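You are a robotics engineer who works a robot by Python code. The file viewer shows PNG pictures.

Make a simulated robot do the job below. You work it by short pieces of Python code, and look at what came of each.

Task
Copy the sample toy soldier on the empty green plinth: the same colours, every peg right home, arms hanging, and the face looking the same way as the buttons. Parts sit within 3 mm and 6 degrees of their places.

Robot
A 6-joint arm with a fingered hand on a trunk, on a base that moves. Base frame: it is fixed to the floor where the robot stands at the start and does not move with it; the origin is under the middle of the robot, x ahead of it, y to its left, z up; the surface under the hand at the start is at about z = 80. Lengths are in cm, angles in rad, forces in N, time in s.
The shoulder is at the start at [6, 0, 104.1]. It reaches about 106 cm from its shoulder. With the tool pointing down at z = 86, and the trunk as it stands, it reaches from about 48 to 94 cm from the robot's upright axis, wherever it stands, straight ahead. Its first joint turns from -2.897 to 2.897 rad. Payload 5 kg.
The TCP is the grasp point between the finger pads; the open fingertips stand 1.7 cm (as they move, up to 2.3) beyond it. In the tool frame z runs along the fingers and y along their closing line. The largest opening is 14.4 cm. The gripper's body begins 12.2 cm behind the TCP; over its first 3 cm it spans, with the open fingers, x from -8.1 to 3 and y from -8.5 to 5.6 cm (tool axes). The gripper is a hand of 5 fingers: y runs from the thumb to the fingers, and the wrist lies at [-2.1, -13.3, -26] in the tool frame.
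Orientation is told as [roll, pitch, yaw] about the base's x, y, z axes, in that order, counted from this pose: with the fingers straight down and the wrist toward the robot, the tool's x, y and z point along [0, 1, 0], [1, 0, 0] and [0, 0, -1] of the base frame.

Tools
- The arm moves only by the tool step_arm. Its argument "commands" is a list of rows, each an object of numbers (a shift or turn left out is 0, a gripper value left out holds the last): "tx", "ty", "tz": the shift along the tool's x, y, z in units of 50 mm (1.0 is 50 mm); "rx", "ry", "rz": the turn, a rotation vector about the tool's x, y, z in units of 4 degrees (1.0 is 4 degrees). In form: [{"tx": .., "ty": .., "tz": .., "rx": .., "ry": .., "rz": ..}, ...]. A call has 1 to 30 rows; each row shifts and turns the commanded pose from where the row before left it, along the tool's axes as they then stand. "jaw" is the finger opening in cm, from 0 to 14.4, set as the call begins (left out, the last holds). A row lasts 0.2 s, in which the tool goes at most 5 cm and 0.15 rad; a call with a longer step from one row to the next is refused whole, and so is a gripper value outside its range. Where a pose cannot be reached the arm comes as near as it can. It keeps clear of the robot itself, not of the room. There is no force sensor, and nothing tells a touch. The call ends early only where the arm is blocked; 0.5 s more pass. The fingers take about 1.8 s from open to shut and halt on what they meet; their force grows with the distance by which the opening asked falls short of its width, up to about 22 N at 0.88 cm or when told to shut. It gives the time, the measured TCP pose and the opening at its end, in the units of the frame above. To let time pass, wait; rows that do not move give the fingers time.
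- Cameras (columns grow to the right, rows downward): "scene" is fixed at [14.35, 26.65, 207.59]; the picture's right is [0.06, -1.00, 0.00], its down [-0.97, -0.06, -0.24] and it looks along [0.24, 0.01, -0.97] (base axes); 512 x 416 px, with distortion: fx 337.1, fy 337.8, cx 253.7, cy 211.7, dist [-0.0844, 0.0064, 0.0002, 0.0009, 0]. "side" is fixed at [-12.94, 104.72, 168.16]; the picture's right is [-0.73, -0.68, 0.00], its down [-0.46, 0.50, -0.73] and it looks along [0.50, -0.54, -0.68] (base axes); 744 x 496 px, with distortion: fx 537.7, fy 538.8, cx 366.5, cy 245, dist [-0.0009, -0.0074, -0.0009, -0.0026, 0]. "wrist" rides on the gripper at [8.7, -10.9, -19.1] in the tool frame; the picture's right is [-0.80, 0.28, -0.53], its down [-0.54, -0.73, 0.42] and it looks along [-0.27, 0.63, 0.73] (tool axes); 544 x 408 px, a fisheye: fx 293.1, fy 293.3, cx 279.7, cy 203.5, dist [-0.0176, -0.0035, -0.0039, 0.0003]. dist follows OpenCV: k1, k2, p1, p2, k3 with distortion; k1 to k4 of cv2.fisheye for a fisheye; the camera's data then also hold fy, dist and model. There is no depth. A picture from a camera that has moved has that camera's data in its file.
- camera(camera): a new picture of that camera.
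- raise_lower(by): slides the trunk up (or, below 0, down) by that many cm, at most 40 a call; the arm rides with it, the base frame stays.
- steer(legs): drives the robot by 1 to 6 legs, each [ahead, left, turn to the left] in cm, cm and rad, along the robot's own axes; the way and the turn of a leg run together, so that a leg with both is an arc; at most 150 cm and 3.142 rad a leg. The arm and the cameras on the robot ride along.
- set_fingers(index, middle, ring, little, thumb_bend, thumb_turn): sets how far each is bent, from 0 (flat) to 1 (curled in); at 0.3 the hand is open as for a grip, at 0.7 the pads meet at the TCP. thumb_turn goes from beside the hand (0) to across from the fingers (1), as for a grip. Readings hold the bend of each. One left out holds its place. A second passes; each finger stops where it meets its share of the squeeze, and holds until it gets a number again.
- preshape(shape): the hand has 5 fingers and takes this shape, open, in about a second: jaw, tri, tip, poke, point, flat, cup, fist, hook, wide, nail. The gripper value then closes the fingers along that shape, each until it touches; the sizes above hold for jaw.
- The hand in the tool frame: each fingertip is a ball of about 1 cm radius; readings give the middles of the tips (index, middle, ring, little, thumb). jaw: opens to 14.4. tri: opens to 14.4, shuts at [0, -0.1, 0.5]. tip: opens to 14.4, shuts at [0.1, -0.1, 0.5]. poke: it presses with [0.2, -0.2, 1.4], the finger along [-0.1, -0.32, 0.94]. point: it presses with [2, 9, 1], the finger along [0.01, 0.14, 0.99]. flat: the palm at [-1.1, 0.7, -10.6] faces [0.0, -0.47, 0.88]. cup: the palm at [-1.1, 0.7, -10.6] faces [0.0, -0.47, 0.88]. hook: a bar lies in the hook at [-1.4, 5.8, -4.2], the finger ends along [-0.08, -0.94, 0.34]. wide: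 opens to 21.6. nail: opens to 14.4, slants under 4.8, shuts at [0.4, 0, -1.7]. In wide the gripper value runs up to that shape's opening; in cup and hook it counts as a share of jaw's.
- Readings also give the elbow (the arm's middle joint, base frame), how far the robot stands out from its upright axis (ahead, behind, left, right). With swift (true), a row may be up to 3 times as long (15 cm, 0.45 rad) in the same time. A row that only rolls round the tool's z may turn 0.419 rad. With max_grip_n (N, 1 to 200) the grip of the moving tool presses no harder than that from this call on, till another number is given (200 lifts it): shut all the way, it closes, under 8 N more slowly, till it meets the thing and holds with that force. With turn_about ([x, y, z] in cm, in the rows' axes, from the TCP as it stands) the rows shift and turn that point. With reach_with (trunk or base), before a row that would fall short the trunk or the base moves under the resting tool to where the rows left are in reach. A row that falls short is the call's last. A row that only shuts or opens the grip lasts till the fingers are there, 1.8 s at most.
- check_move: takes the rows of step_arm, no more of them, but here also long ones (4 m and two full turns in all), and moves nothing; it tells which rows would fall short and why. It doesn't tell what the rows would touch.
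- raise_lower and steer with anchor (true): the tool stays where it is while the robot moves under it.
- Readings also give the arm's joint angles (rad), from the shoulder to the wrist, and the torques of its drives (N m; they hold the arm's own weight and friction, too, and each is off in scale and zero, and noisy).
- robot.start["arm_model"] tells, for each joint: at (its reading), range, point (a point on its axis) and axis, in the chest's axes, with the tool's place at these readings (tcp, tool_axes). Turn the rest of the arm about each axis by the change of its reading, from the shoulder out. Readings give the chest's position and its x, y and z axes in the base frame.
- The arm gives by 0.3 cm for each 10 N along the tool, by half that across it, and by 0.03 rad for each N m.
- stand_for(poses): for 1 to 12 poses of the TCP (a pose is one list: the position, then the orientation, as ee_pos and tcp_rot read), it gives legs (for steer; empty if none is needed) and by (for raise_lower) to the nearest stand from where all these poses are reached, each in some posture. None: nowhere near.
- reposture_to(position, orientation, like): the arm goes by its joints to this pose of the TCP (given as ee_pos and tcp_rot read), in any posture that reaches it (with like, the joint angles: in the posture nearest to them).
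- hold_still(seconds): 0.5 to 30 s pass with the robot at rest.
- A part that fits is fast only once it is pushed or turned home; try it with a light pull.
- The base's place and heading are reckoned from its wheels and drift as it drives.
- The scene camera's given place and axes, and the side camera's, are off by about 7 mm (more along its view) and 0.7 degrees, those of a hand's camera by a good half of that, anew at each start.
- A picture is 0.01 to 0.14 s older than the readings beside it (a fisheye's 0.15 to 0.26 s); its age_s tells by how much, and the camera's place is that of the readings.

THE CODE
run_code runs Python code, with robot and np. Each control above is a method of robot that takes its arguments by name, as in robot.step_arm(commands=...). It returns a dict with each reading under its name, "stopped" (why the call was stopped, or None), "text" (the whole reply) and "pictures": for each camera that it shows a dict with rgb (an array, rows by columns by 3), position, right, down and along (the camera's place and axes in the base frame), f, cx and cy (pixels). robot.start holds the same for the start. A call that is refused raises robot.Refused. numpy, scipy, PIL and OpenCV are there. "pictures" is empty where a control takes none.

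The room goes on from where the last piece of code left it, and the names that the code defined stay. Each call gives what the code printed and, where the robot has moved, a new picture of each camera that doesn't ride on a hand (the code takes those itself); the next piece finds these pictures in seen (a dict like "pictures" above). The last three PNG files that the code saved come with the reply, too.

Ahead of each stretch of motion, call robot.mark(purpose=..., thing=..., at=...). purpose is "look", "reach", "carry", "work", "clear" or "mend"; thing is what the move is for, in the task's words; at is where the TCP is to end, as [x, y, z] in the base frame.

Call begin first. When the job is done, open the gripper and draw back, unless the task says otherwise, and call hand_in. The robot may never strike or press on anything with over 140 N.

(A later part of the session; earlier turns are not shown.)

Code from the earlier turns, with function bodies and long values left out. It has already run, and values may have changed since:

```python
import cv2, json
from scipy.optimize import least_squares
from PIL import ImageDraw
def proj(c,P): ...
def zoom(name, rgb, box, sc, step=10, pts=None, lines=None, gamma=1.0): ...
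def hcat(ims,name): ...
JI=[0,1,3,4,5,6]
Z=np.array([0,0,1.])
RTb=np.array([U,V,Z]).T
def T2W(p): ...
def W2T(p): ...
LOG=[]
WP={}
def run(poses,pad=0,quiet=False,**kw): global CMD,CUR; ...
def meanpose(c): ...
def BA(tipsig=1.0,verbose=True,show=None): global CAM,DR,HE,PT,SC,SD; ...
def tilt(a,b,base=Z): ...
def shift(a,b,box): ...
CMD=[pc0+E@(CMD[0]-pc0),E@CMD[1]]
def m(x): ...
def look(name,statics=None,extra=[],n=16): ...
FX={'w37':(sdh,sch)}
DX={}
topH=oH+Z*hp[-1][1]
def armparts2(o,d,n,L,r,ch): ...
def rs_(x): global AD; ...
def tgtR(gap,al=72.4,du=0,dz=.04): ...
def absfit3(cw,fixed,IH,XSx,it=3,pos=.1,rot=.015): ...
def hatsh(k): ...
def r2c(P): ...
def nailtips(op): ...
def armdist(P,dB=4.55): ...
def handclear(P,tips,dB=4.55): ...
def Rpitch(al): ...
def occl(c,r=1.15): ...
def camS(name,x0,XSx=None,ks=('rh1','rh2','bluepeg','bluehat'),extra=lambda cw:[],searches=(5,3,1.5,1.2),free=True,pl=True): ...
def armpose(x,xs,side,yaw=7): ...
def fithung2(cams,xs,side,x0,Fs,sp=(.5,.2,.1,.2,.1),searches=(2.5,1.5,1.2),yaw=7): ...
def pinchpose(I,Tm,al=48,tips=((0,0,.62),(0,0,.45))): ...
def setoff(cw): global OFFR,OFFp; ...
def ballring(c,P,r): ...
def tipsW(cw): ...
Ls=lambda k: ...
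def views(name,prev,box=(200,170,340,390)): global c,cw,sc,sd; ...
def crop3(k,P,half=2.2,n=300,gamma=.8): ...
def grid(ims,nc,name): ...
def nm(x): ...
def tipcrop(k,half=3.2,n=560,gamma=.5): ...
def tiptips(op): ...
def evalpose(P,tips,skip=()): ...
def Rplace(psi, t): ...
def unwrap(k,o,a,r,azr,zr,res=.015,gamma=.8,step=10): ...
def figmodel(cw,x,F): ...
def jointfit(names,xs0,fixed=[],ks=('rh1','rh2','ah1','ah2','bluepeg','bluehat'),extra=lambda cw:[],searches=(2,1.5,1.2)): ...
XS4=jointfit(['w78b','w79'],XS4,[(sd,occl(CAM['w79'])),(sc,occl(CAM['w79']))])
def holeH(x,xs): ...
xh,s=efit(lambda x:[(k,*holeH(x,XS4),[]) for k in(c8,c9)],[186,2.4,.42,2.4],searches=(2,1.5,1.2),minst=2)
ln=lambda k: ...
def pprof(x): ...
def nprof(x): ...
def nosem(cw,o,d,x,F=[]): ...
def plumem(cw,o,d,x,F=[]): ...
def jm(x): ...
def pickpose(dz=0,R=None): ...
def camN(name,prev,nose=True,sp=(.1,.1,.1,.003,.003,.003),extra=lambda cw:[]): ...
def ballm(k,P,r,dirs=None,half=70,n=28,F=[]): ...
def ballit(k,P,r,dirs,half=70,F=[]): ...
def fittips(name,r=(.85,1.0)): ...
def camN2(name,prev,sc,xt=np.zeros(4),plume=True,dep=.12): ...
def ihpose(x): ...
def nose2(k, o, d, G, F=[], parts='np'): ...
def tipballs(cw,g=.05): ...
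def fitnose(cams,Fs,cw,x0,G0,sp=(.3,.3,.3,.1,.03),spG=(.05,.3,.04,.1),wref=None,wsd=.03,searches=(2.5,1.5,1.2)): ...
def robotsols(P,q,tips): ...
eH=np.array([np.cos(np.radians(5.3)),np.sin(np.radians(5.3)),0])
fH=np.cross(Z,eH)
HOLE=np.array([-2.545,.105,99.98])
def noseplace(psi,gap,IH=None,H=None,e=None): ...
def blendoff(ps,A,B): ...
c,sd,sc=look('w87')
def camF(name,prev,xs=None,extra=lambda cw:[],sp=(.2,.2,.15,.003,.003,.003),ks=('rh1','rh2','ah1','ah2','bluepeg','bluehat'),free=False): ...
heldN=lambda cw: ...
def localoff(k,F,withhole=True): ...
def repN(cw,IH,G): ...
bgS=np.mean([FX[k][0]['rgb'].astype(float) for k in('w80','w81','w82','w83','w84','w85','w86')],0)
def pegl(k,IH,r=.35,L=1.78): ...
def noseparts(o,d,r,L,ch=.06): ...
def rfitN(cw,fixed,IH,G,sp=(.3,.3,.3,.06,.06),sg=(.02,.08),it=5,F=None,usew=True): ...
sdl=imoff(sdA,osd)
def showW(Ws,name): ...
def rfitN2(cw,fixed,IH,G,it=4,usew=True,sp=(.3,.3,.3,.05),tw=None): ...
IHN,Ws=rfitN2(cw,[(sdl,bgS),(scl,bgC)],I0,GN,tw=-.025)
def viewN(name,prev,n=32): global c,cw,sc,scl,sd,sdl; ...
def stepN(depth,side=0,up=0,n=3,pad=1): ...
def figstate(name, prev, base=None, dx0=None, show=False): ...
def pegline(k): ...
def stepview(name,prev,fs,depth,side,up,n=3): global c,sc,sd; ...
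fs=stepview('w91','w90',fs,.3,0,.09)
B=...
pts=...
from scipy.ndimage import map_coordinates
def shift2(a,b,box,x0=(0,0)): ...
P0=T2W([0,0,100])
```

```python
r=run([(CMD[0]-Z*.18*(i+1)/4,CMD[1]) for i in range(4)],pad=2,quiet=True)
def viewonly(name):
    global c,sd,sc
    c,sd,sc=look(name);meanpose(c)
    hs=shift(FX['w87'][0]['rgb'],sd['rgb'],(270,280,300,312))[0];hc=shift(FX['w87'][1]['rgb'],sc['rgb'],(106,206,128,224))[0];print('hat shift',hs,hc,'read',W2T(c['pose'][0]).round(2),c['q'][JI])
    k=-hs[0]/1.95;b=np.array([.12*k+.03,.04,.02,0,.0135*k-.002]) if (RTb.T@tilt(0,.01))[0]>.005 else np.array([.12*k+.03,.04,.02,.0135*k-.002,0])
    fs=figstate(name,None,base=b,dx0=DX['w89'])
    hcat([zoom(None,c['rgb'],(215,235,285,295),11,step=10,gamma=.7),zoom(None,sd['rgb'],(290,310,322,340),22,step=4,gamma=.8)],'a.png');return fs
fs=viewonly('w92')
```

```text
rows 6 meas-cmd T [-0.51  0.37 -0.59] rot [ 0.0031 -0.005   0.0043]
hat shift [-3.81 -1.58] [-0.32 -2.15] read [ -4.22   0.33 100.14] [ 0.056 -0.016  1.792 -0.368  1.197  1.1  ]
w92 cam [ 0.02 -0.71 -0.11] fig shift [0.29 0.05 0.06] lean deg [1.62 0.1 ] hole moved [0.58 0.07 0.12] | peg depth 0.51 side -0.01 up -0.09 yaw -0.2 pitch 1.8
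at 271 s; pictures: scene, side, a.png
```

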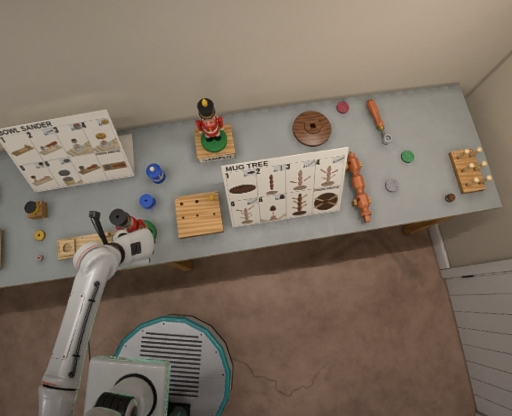

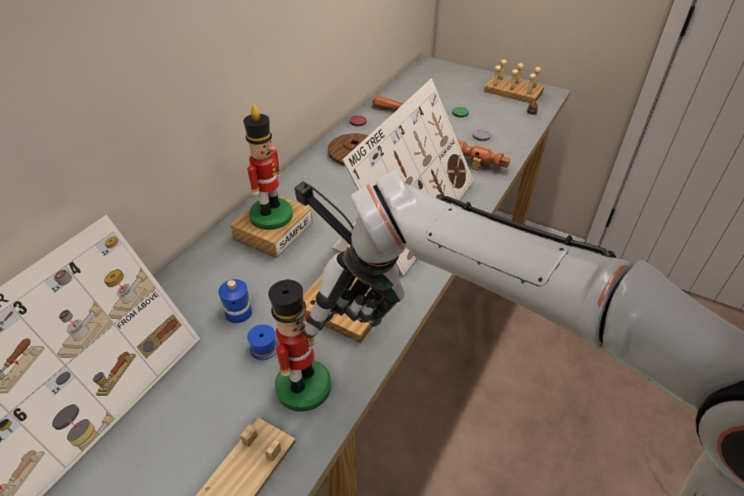

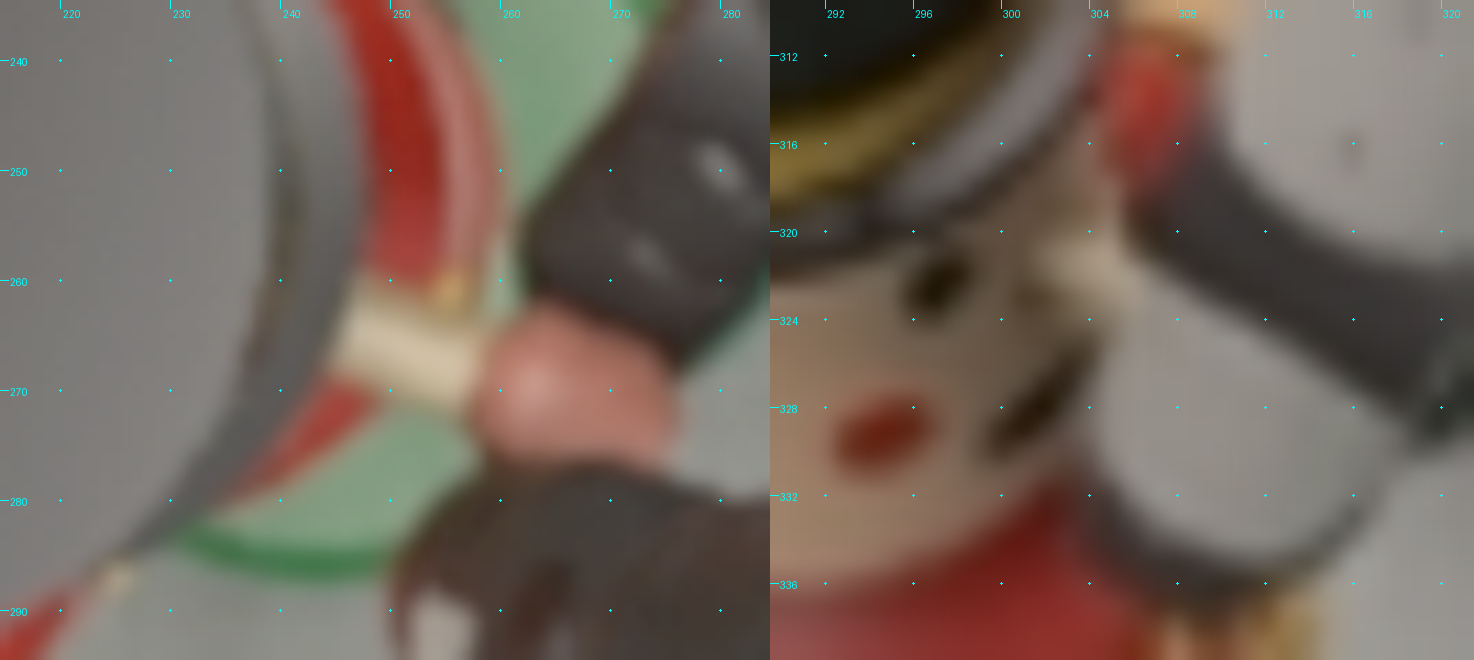

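```python
for k in('w87','w89','w90','w91','w92'): print(k,pegline(k),'nose',shift2(WP['w88']['rgb'],WP[k]['rgb'],(259,262,277,277)),'index',shift2(WP['w88']['rgb'],WP[k]['rgb'],(270,244,290,262)),'thumb',shift2(WP['w88']['rgb'],WP[k]['rgb'],(256,281,290,306)))
for n_,b in B.items(): print('%-8s z %5.1f'%(n_,pts[n_]),shift2(FX['w91'][0]['rgb'],FX['w92'][0]['rgb'],tuple(np.array(b)+np.round(np.array([-4,-1.4,-4,-1.4])*max(0,pts[n_]-82)/24).astype(int))))
print('thumb in side view',shift2(FX['w91'][0]['rgb'],FX['w92'][0]['rgb'],(306,312,322,338)),'wrist',shift2(FX['w91'][0]['rgb'],FX['w92'][0]['rgb'],(296,175,330,205)))
d=np.clip(128+3*(WP['w92']['rgb'].astype(float)-WP['w91']['rgb']),0,255).astype(np.uint8);d2=np.clip(128+3*(FX['w92'][0]['rgb'].astype(float)-FX['w91'][0]['rgb']),0,255).astype(np.uint8)
hcat([zoom(None,d,(225,225,305,315),8,step=10),zoom(None,d2,(260,275,340,415),6,step=10)],'a.png')
for l in LOG[-7:]: print(l['time'],l['joint torques'],l['opening'],l['fingertips'][0],l['fingertips'][4])
# the blue body's and rack's holes show how the mouths are shaped
hcat([crop3('w79',T2W(HOLE),.9,500,.55),crop3('w80',T2W(HOLE),.9,500,.55),crop3('w87',topH+RTb@[-.08,0,0],.9,500,.45)],'b.png')
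```

```text
w87 [-0.28 -0.36 -0.4  -0.54] nose [-0.04 -0.01] index [0.06 0.08] thumb [ 0.01 -0.01]
w89 [ 0.08 -0.07 -0.05 -0.08] nose [0.05 0.06] index [ 0.02 -0.  ] thumb [-0.01 -0.01]
w90 [-0.15 -0.22 -0.16 -0.21] nose [0.12 0.03] index [0.46 0.4 ] thumb [-0.03 -0.04]
w91 [-0.18 -0.27 -0.21 -0.26] nose [ 0.12 -0.1 ] index [ 0.03 -0.07] thumb [-0.13 -0.13]
w92 [-0.28 -0.43 -0.39 -0.38] nose [ 0.12 -0.04] index [0.01 0.02] thumb [-0.09 -0.09]
hathole  z 106.0 [ 0.28 -0.11]
hatleft  z 106.0 [ 0.27 -0.1 ]
band     z 102.5 [ 0.26 -0.15]
cheek    z  99.6 [ 0.09 -0.12]
collar   z  97.0 [-0.01 -0.17]
armtop   z  96.5 [-0.03 -0.18]
belt     z  92.0 [-0.11 -0.18]
hem      z  89.5 [-0.03 -0.17]
knee     z  85.5 [-0.07 -0.06]
boot     z  82.5 [-0.02 -0.05]
plinth   z  81.0 [-0.01 -0.01]
thumb in side view [0.01 0.58] wrist [0.14 1.04]
259.2 [0.59, -25.22, 0.09, -13.24, 1.55, 2.89, 0.37] 0.65 [0.28, 1.32, 0.63] [0.03, -1.73, 0.4]
265.9 [0.63, -18.22, 0.01, -15.78, -0.22, -1.21, 0.11] 0.35 [0.24, 1.31, 0.75] [0.0, -1.58, 0.43]
266.9 [0.4, -18.55, 0.14, -15.73, -0.32, -1.27, 0.12] 0.35 [0.24, 1.31, 0.75] [0.0, -1.58, 0.43]
268.0 [0.47, -18.7, 0.04, -15.94, -0.19, -1.37, 0.1] 0.35 [0.24, 1.31, 0.75] [0.0, -1.58, 0.43]
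268.9 [0.36, -18.76, 0.03, -16.01, -0.29, -1.29, 0.11] 0.35 [0.24, 1.31, 0.75] [0.0, -1.58, 0.43]
269.8 [0.35, -18.93, 0.05, -16.09, -0.28, -1.29, 0.04] 0.35 [0.24, 1.31, 0.75] [0.0, -1.58, 0.43]
271.1 [0.39, -19.27, 0.04, -15.44, -0.23, -1.37, 0.12] 0.35 [0.24, 1.31, 0.75] [0.0, -1.58, 0.43]
at 271 s; pictures: a.png, b.png
```

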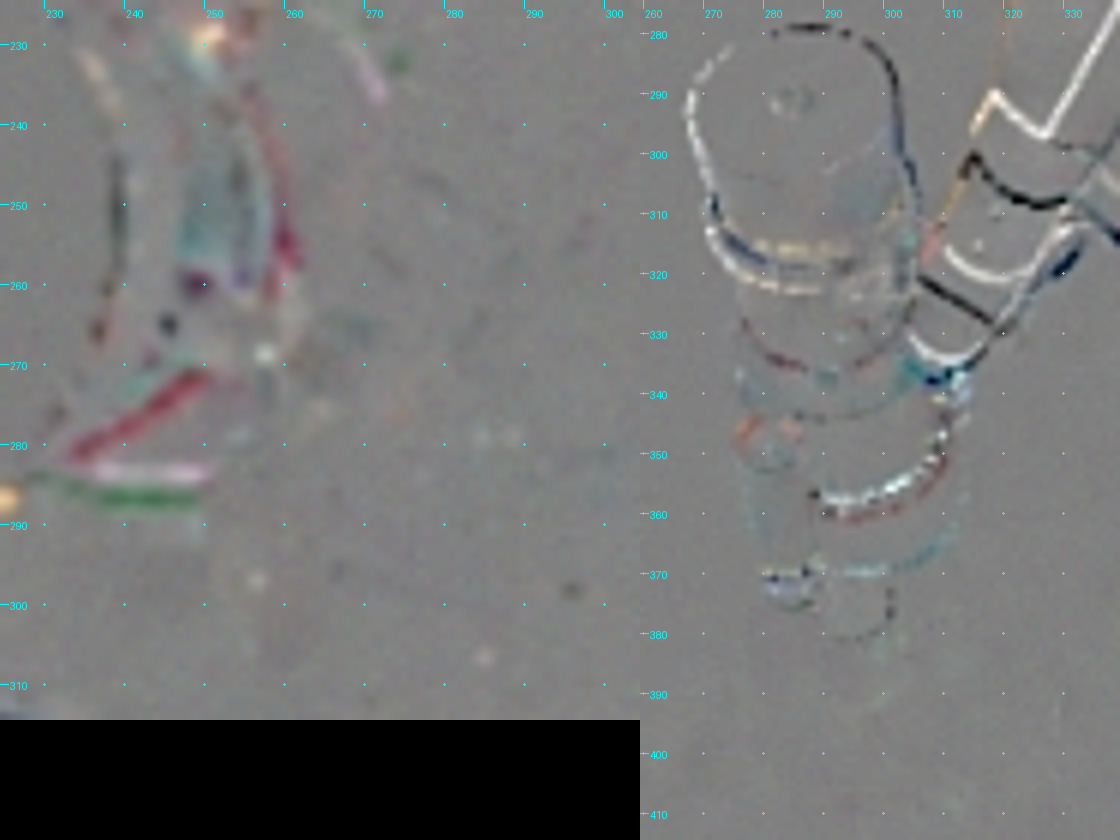

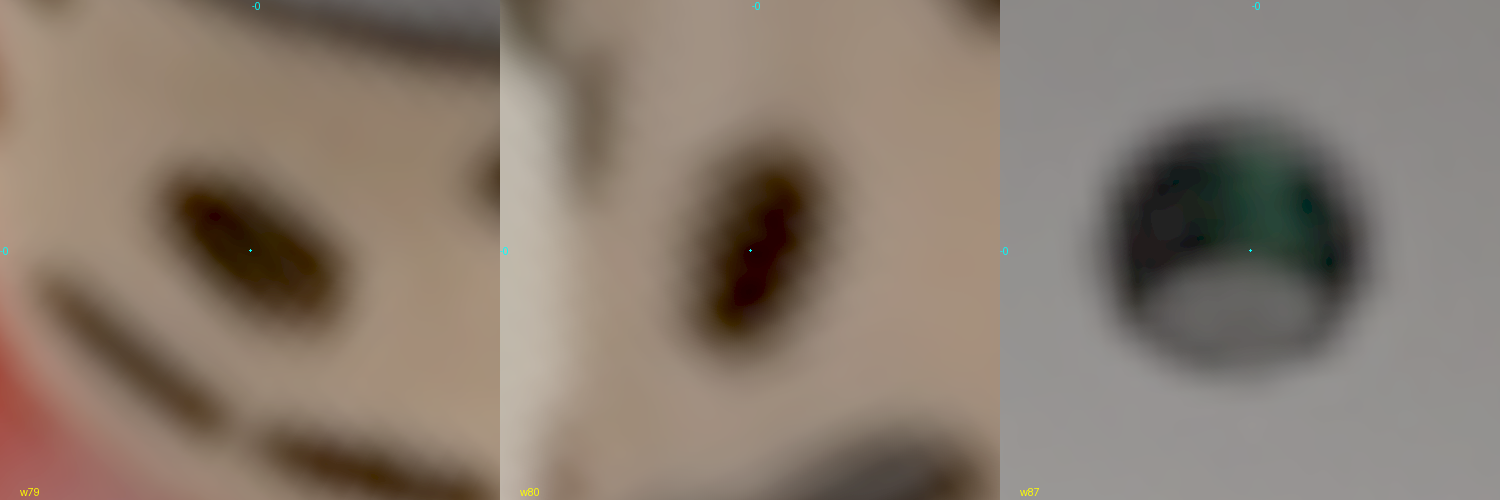

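```python
P0=(CMD[0].copy(),CMD[1].copy())
r=run([(P0[0]+RTb@(eH*.35*f+Z*.13*f-fH*.08*f),P0[1]) for f in(.25,.5,.75,1)],pad=2,quiet=True)
fs=viewonly('w93')
for n_,b in B.items(): print('%-8s z %5.1f'%(n_,pts[n_]),shift2(FX['w88'][0]['rgb'],FX['w93'][0]['rgb'],b,np.array([-1.,-.36])*max(0,pts[n_]-82)/24*fs[0]*15))
```

```text
rows 6 meas-cmd T [-0.64  0.25 -0.55] rot [ 0.0009 -0.0035  0.0043]
hat shift [-6.1  -2.99] [-0.54 -3.61] read [ -3.96   0.21 100.21] [ 0.054 -0.005  1.778 -0.37   1.204  1.1  ]
w93 cam [ 0.12 -0.59 -0.12] fig shift [0.42 0.07 0.09] lean deg [2.88 0.03] hole moved [0.95 0.08 0.19] | peg depth 0.52 side -0.04 up -0.09 yaw -0.2 pitch 2.9
hathole  z 106.0 [-6.94 -3.01]
hatleft  z 106.0 [-6.67 -2.37]
band     z 102.5 [-6.19 -2.93]
cheek    z  99.6 [-5.02 -2.72]
collar   z  97.0 [-3.42 -1.7 ]
armtop   z  96.5 [-3.31 -1.74]
belt     z  92.0 [-3.   -1.79]
hem      z  89.5 [-1.87 -1.35]
knee     z  85.5 [-1.15 -0.79]
boot     z  82.5 [-0.26 -0.4 ]
plinth   z  81.0 [-0.23  0.08]
at 272 s; pictures: scene, side, a.png
```

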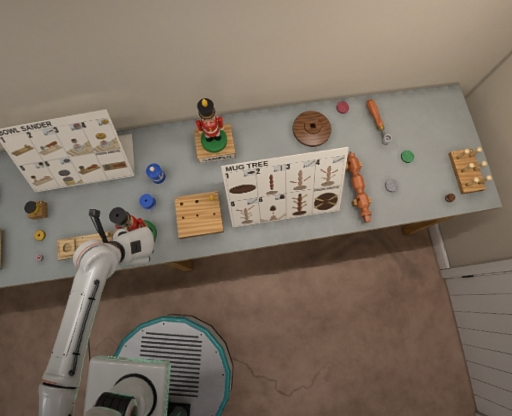

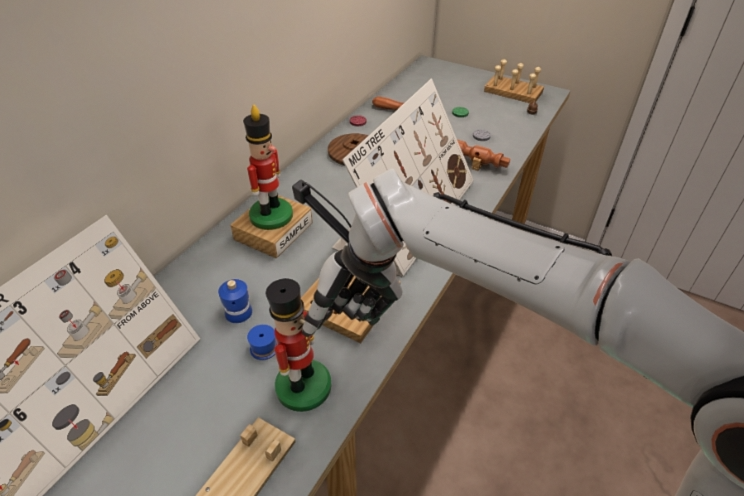

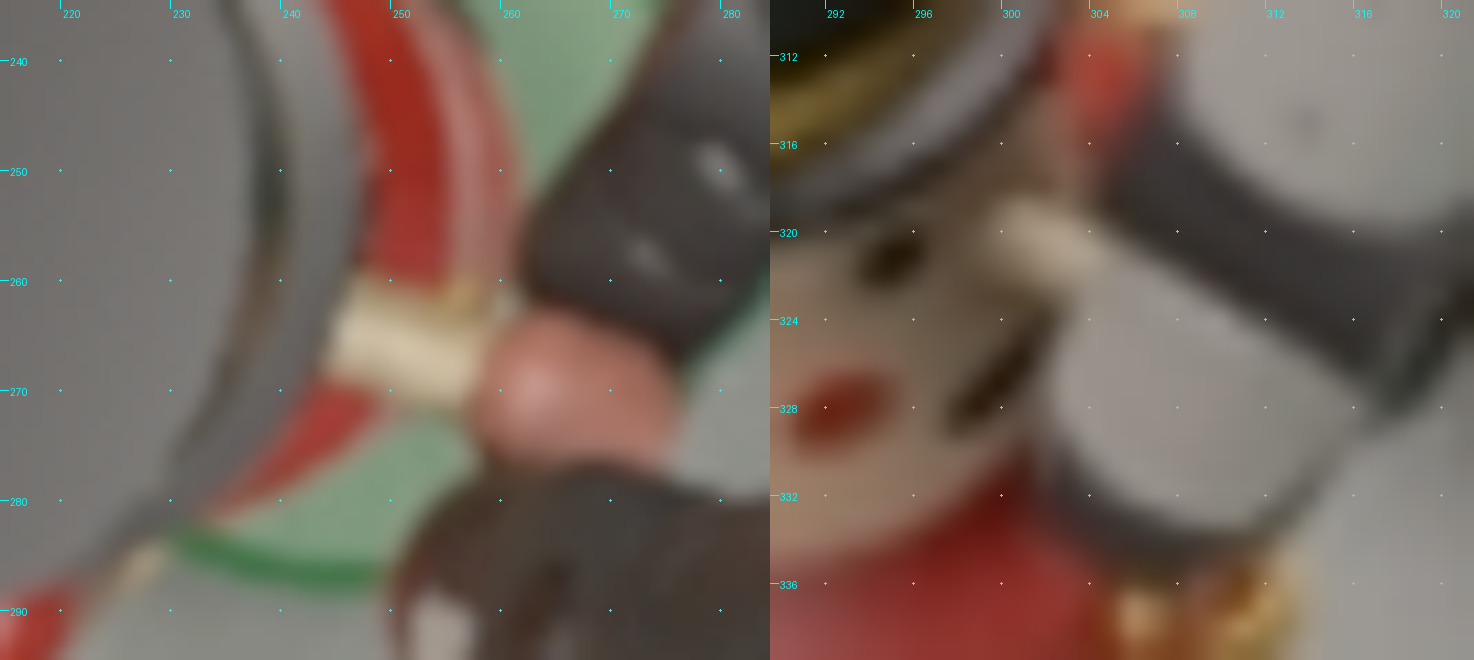

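```python
robot.mark(purpose='mend',thing='nose',at=[float(v) for v in CMD[0]+RTb@(-eH*1.2-Z*.15)])
P0=(CMD[0].copy(),CMD[1].copy())
r=run([(P0[0]+RTb@(-eH*1.2*f-Z*.13*min(1,f*1.2)+fH*.05*f),P0[1]) for f in(.1,.28,.46,.64,.8,.92,1)],pad=2,quiet=True)
fs=viewonly('w94')
for n_,b in B.items(): print('%-8s z %5.1f'%(n_,pts[n_]),shift2(FX['w88'][0]['rgb'],FX['w94'][0]['rgb'],b,np.array([-1.,-.36])*max(0,pts[n_]-82)/24*fs[0]*15))
```

```text
rows 9 meas-cmd T [-0.54  0.3  -0.54] rot [ 0.0009 -0.0035  0.0043]
hat shift [-0.18 -0.04] [-0.01 -0.1 ] read [ -5.07   0.18 100.16] [ 0.063 -0.037  1.815 -0.365  1.196  1.093]
w94 cam [ 0.02 -0.64 -0.18] fig shift [0.06 0.06 0.03] lean deg [-0.15 -0.13] hole moved [0.03 0.03 0.02] | peg depth 0.22 side -0.03 up -0.05 yaw -0.2 pitch -0.1
hathole  z 106.0 [-0.28 -0.16]
hatleft  z 106.0 [-0.25 -0.03]
band     z 102.5 [-0.23 -0.11]
cheek    z  99.6 [-0.23 -0.09]
collar   z  97.0 [-0.15 -0.08]
armtop   z  96.5 [-0.08  0.02]
belt     z  92.0 [-0.13 -0.15]
hem      z  89.5 [-0.06 -0.06]
knee     z  85.5 [-0.07 -0.03]
boot     z  82.5 [-0.1  -0.05]
plinth   z  81.0 [-0.06  0.02]
at 274 s; pictures: scene, side, a.png
```

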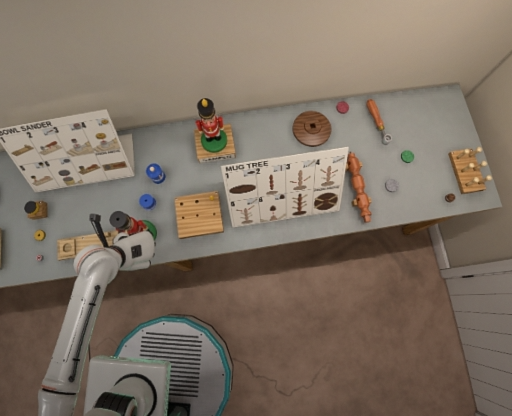

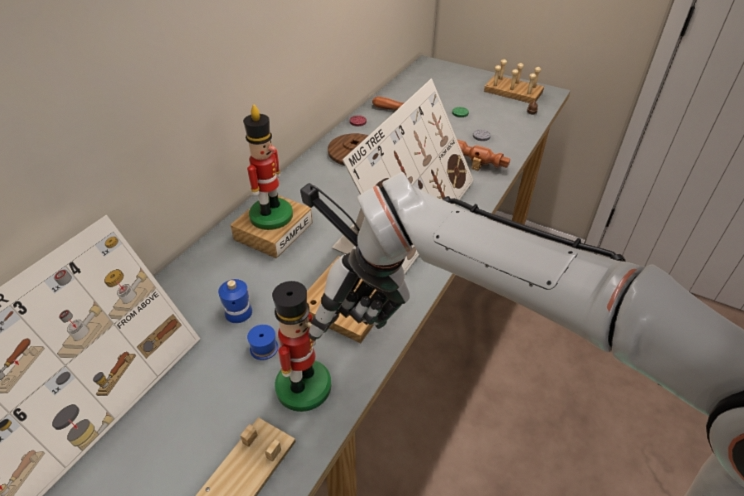

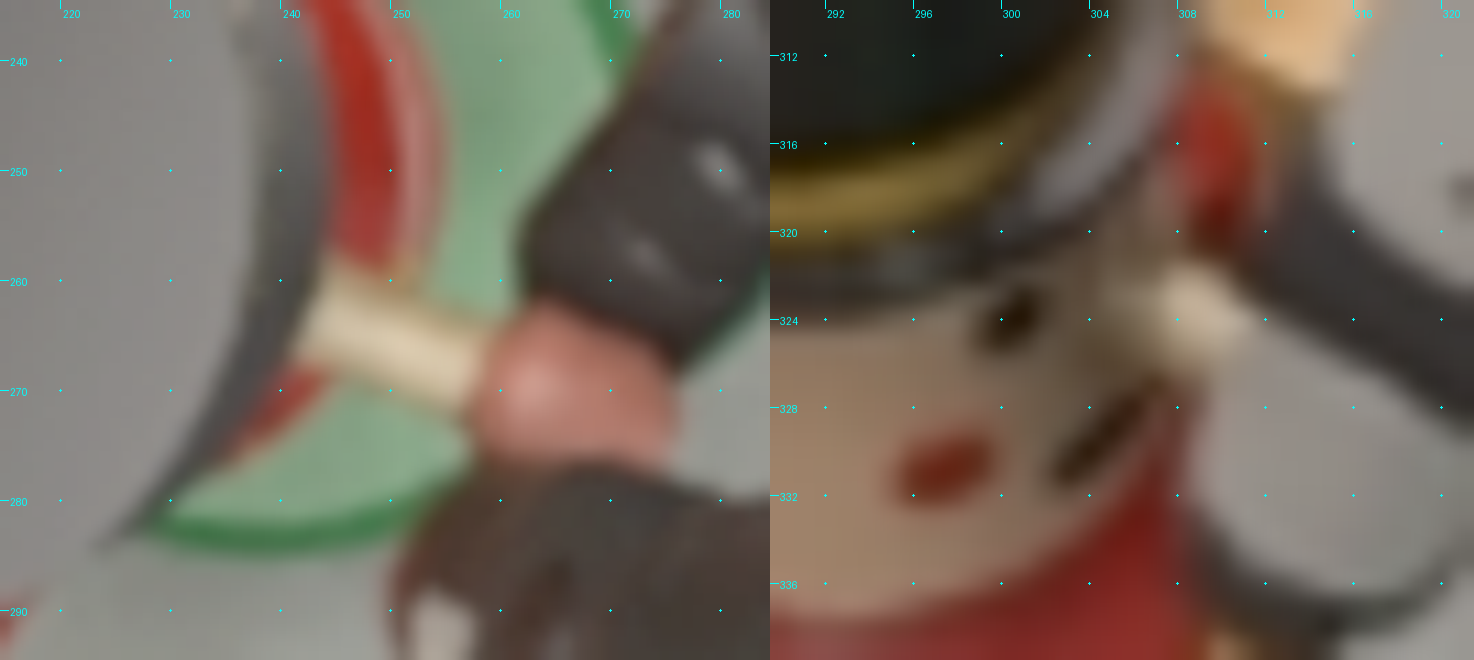

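```python
def J2(k,P): return np.array([(proj(k,T2W(P+np.eye(3)[i]*.1))-proj(k,T2W(P)))[0]*10 for i in range(3)]).T
def trackbox(ref,k,box,pred): 
    p=np.round(pred).astype(int);b=FX[k][0]['rgb'];b=np.roll(b,(-p[1],-p[0]),(0,1));return shift2(FX[ref][0]['rgb'],b,box,pred-p)+p
Pth=W2T(CAM['w88']['tp']+CAM['w88']['tR']@np.array([0,-3.3,-2.5]));Jt=J2(sd,Pth);Jh=J2(sd,HOLE)
def relrow(k):
    dr=W2T(WP[k]['pose'][0])-W2T(WP['w88']['pose'][0]);th=trackbox('w88',k,(314,314,332,340),Jt@dr)
    hs=shift(FX['w87'][0]['rgb'],FX[k][0]['rgb'],(270,280,300,312))[0]*.75;fc=trackbox('w88',k,(292,321,303,335),hs)
    # plan view from the hand camera: brim near the peg against the hand
    dc=W2T(CAM[k]['tp'])-W2T(CAM['w88']['tp'])
    return dr,dc,th,fc
Wr=WP['w88']['rgb']
for k in('w89','w90','w91','w92','w93','w94'):
    dr,dc,th,fc=relrow(k)
    # hand: v from the hand camera, u and z from the side view
    uz=np.linalg.solve(Jt[:,[0,2]],th-Jt[:,1]*dc[1])
    print(k,'read',dr.round(2),'handcam',dc.round(2),'thumb px',th.round(2),'-> u,z',uz.round(2),'| face px',fc.round(2),'rel px',(th-fc).round(2))
print(Jt.round(2),Jh.round(2))
ims=[]
for k in('w88','w89','w90','w91','w92','w93','w94'):
    fc=relrow(k)[3] if k!='w88' else np.zeros(2);M=np.float32([[1,0,fc[0]],[0,1,fc[1]]]);im=cv2.warpAffine(FX[k][0]['rgb'],M,(744,496),flags=cv2.INTER_CUBIC|cv2.WARP_INVERSE_MAP)
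    i=zoom(None,im,(298,317,314,331),22,step=4,gamma=.7,lines=[proj(sdl,holeH(xh,XS4)[0])]);ImageDraw.Draw(i).text((30,290),k,fill='yellow');ims.append(i)
i=zoom(None,bgS.astype(np.uint8),(298,317,314,331),22,step=4,gamma=.7,lines=[proj(sdl,holeH(xh,XS4)[0])]);ims.append(i)
grid(ims,4,'a.png')
```

```text
w89 read [ 0.57  0.06 -0.17] handcam [ 0.5   0.14 -0.09] thumb px [-3.23 -0.36] -> u,z [ 0.5  -0.08] | face px [-0.09 -0.03] rel px [-3.14 -0.33]
w90 read [ 1.1   0.1  -0.06] handcam [ 1.03  0.16 -0.03] thumb px [-5.99 -1.95] -> u,z [0.99 0.02] | face px [-1.62 -0.67] rel px [-4.37 -1.28]
w91 read [1.41 0.14 0.07] handcam [1.37 0.21 0.1 ] thumb px [-8.07 -3.3 ] -> u,z [1.33 0.19] | face px [-3.5  -1.61] rel px [-4.57 -1.69]
w92 read [ 1.45  0.11 -0.08] handcam [ 1.39  0.15 -0.02] thumb px [-8.05 -2.7 ] -> u,z [ 1.38 -0.05] | face px [-3.43 -1.71] rel px [-4.62 -0.99]
w93 read [ 1.7  -0.01 -0.01] handcam [1.77 0.14 0.04] thumb px [-9.9  -4.18] -> u,z [1.72 0.07] | face px [-5.35 -2.85] rel px [-4.55 -1.33]
w94 read [ 0.6  -0.04 -0.06] handcam [ 0.56  0.08 -0.06] thumb px [-3.23 -0.88] -> u,z [ 0.54 -0.05] | face px [-0.26 -0.09] rel px [-2.97 -0.79]
[[-5.46 -3.66 -0.36]
 [-2.61  4.46 -4.17]] [[-5.08 -3.59 -0.48]
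 [-2.47  4.22 -3.94]]
at 274 s; pictures: a.png
```

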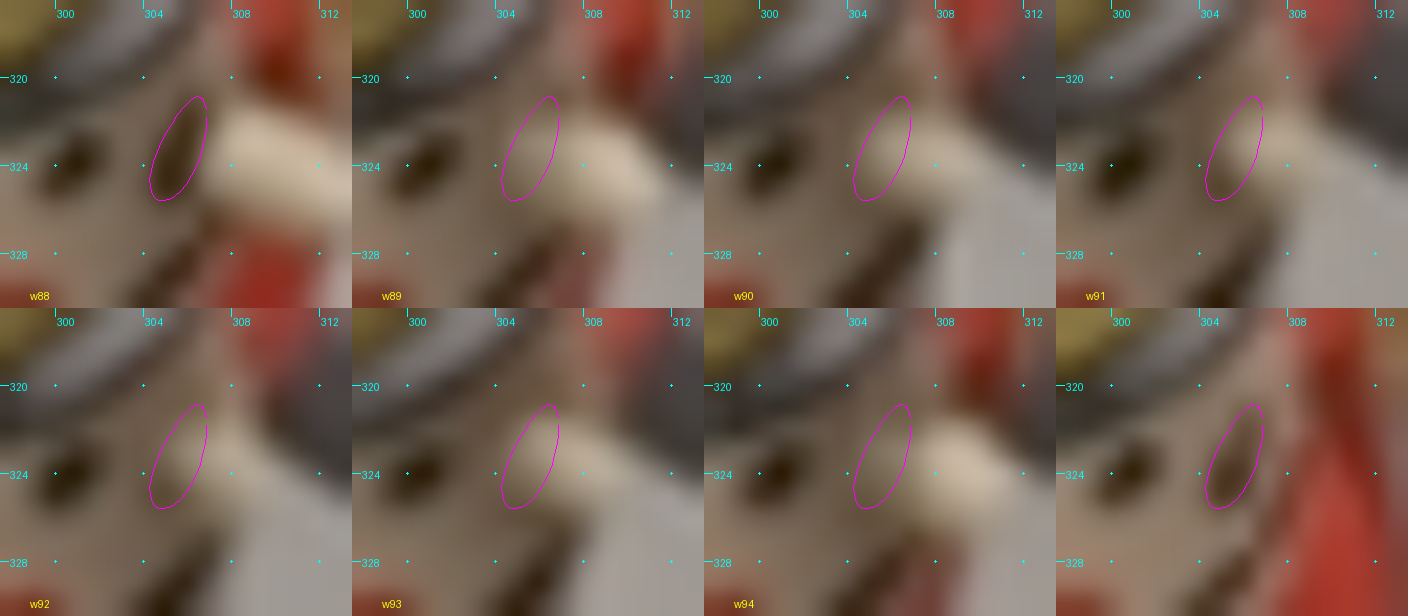

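```python
def perp(k):
    dr,dc,th,fc=relrow(k);n=np.array([.358,-.934]);p=th@n/1.06-fc@n+.46;uz=np.linalg.solve(Jt[:,[0,2]],th-Jt[:,1]*dc[1])
    print(k,'perp px %.2f'%p,'hand u,z',uz.round(2),'handcam',dc.round(2),'cmd',(RTb.T@(WP[k]['cmd'][0]-WP['w88']['cmd'][0])).round(2),'face px',fc.round(2));return p
robot.mark(purpose='work',thing='nose',at=[float(v) for v in CMD[0]+RTb@(eH*1.5)])
P0=(CMD[0].copy(),CMD[1].copy())
r=run([(P0[0]+RTb@(eH*f+Z*h),P0[1]) for f,h in((.1,.07),(.3,.08),(.52,.085),(.72,.09))],pad=2,quiet=True)
fs=viewonly('w95');perp('w95')
```

```text
rows 6 meas-cmd T [-0.46  0.2  -0.64] rot [ 0.0009 -0.0035  0.0043]
hat shift [-2.28 -0.92] [-0.16 -1.28] read [ -4.24   0.2  100.12] [ 0.059 -0.017  1.794 -0.367  1.199  1.096]
w95 cam [-0.07 -0.67 -0.14] fig shift [0.21 0.03 0.04] lean deg [0.85 0.07] hole moved [0.37 0.04 0.08] | peg depth 0.61 side -0.06 up -0.10 yaw -0.2 pitch 1.0
w95 perp px 0.33 hand u,z [ 1.24 -0.01] handcam [ 1.29  0.08 -0.07] cmd [ 1.27  0.07 -0.04] face px [-2.12 -1.06]
at 276 s; pictures: scene, side, a.png
```

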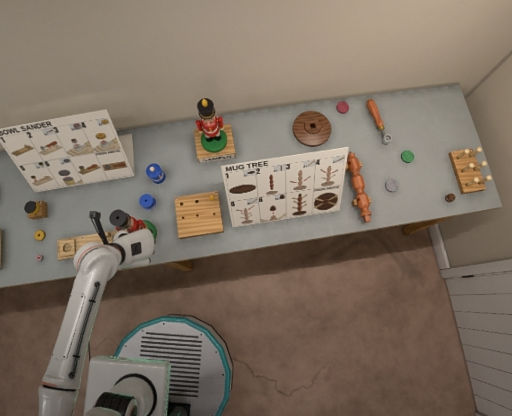

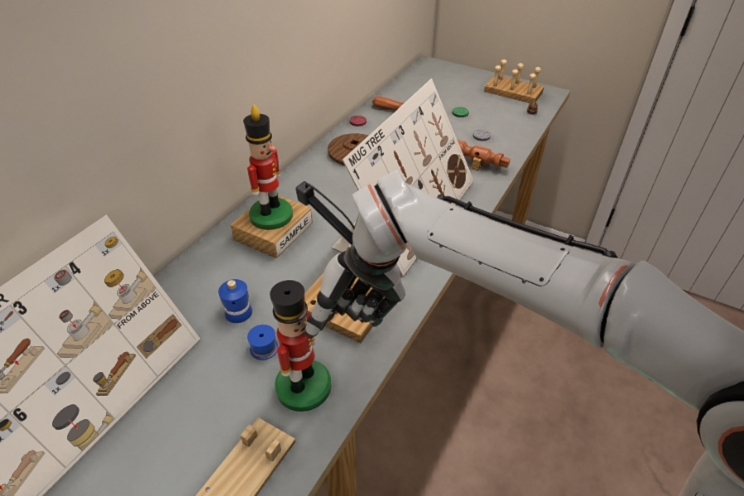

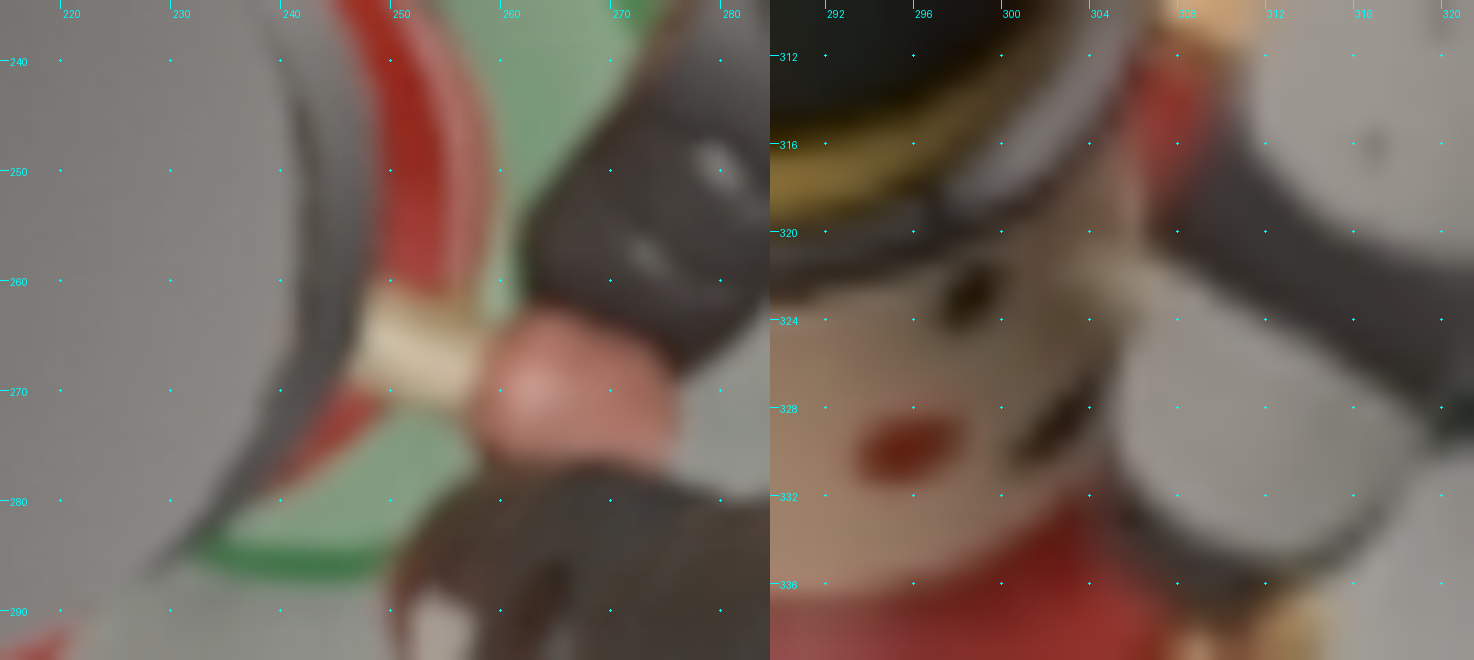

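```python
P0=(CMD[0].copy(),CMD[1].copy())
r=run([(P0[0]+RTb@(eH*f+Z*h+fH*s_),P0[1]) for f,h,s_ in((0,.02,-.05),(0.02,.04,-.1),(.12,.05,-.1),(.24,.055,-.1))],pad=2,quiet=True)
fs=viewonly('w96');perp('w96')
```

```text
rows 6 meas-cmd T [-0.56  0.41 -0.5 ] rot [ 0.0009 -0.0035  0.0043]
hat shift [-4.13 -1.76] [-0.38 -2.31] read [ -4.07   0.26 100.23] [ 0.056 -0.01   1.784 -0.37   1.203  1.098]
w96 cam [ 0.02 -0.68 -0.16] fig shift [0.31 0.07 0.07] lean deg [1.72 0.08] hole moved [0.63 0.08 0.14] | peg depth 0.61 side -0.07 up -0.06 yaw -0.2 pitch 1.8
w96 perp px 0.38 hand u,z [1.51 0.07] handcam [1.55 0.11 0.02] cmd [ 1.52 -0.01  0.02] face px [-3.63 -1.86]
at 277 s; pictures: scene, side, a.png
```

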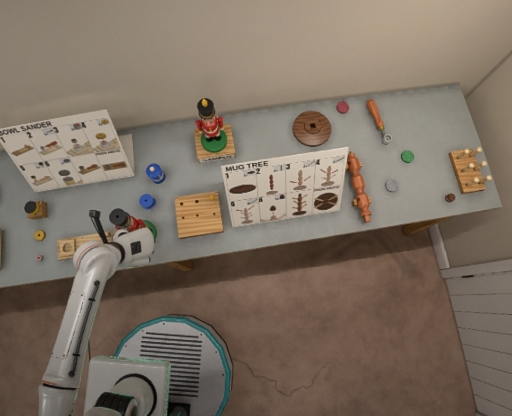

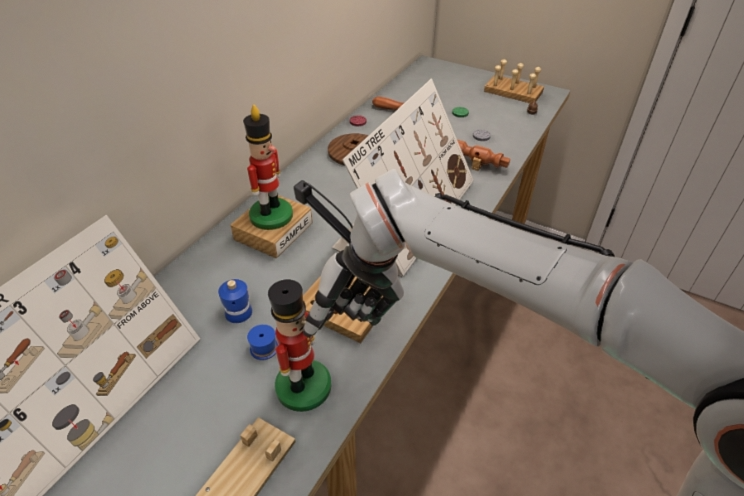

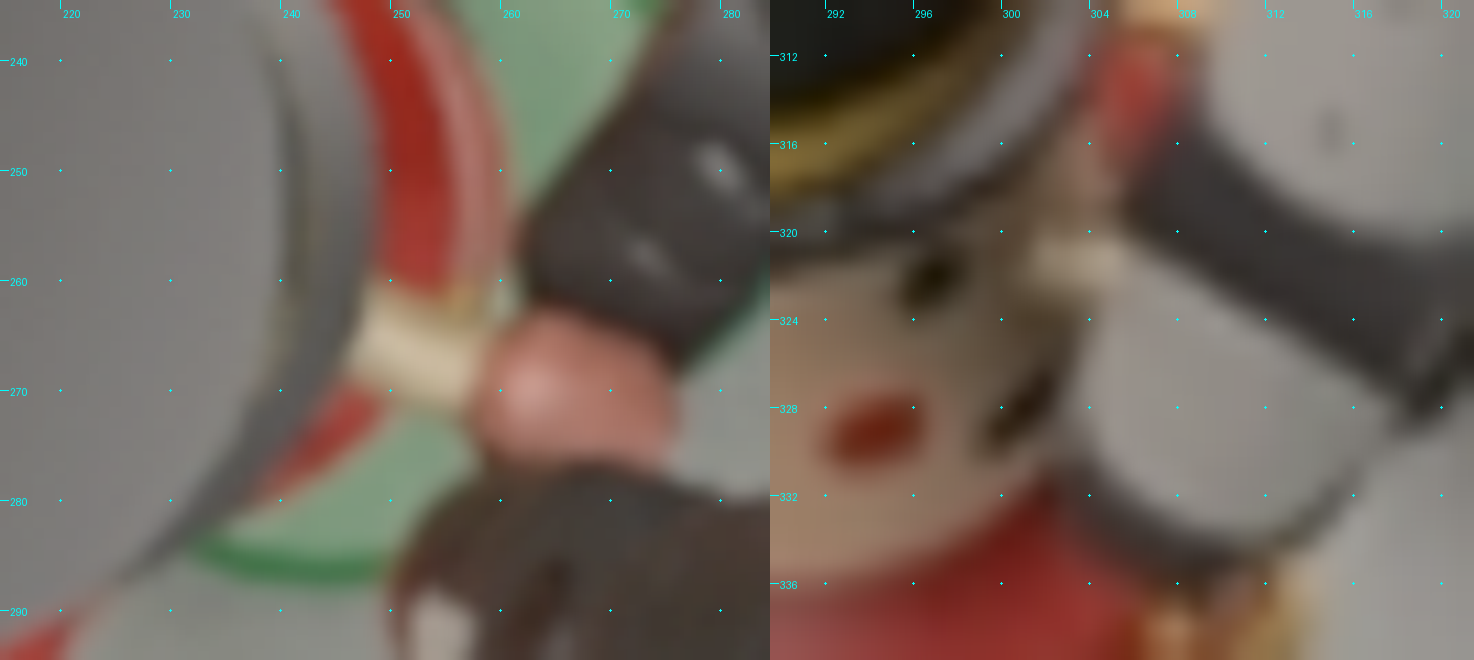

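```python
P0=(CMD[0].copy(),CMD[1].copy())
r=run([(P0[0]+RTb@(fH*s_),P0[1]) for s_ in(-.06,-.11,-.15,-.18)],pad=2,quiet=True)
fs=viewonly('w97');perp('w97')
for n_,b in B.items(): print('%-8s z %5.1f'%(n_,pts[n_]),shift2(FX['w96'][0]['rgb'],FX['w97'][0]['rgb'],tuple(np.array(b)+np.round(np.array([-4,-1.4,-4,-1.4])*max(0,pts[n_]-82)/24).astype(int))))
```

```text
rows 6 meas-cmd T [-0.47  0.34 -0.59] rot [ 0.0009 -0.0035  0.0043]
hat shift [-3.82 -2.06] [-0.12 -2.36] read [ -4.01   0.03 100.2 ] [ 0.061 -0.009  1.782 -0.367  1.203  1.093]
w97 cam [-0.01 -0.67 -0.16] fig shift [0.29 0.03 0.05] lean deg [ 1.85 -0.08] hole moved [0.62 0.02 0.12] | peg depth 0.63 side -0.23 up -0.06 yaw -0.2 pitch 2.0
w97 perp px 0.80 hand u,z [1.51 0.03] handcam [ 1.58 -0.1  -0.01] cmd [ 1.53 -0.19  0.02] face px [-3.   -2.21]
hathole  z 106.0 [ 0.39 -0.29]
hatleft  z 106.0 [ 0.27 -0.21]
band     z 102.5 [ 0.29 -0.25]
cheek    z  99.6 [ 0.67 -0.41]
collar   z  97.0 [ 0.22 -0.2 ]
armtop   z  96.5 [ 0.28 -0.05]
belt     z  92.0 [ 0.31 -0.04]
hem      z  89.5 [ 0.13 -0.02]
knee     z  85.5 [0.2 0. ]
boot     z  82.5 [ 0.01 -0.  ]
plinth   z  81.0 [-0.02 -0.01]
at 278 s; pictures: scene, side, a.png
```

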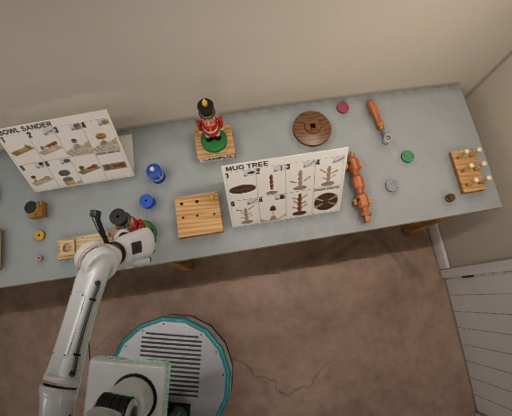

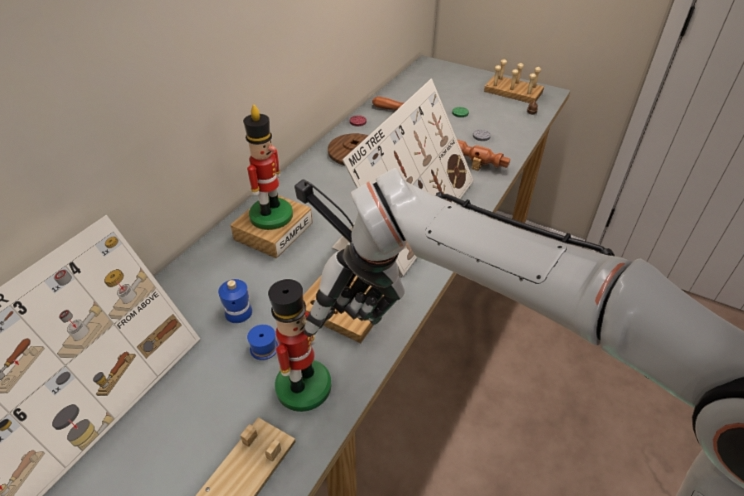

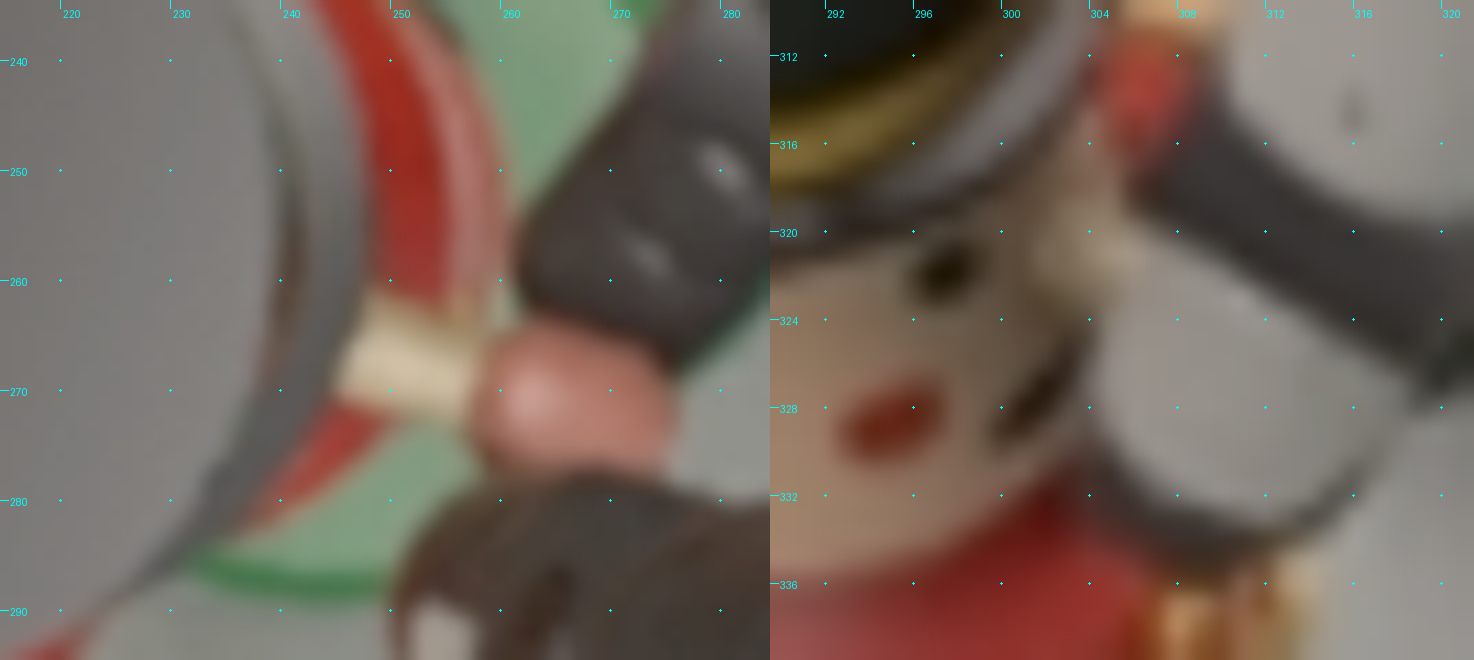

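```python
P0=(CMD[0].copy(),CMD[1].copy())
r=run([(P0[0]+RTb@(fH*s_),P0[1]) for s_ in(.06,.12,.16,.16)],pad=2,quiet=True,max_grip_n=2.5);print(CUR['opening'],CUR['fingertips'][0],CUR['fingertips'][4])
fs=viewonly('w98');perp('w98')
```

```text
rows 6 meas-cmd T [-0.52  0.37 -0.64] rot [ 0.0009 -0.0035  0.0043]
0.58 [0.07, 1.26, 0.58] [0.02, -1.77, 0.42]
hat shift [-3.73 -1.61] [-0.29 -2.14] read [ -4.04   0.17 100.12] [ 0.058 -0.01   1.785 -0.368  1.201  1.098]
w98 cam [-0.02 -0.66 -0.1 ] fig shift [0.29 0.06 0.06] lean deg [1.54 0.04] hole moved [0.58 0.06 0.12] | peg depth 0.66 side -0.12 up -0.10 yaw -0.2 pitch 1.7
w98 perp px 0.16 hand u,z [ 1.51 -0.04] handcam [ 1.55  0.05 -0.03] cmd [ 1.52 -0.03  0.02] face px [-3.17 -1.84]
at 280 s; pictures: scene, side, a.png
```

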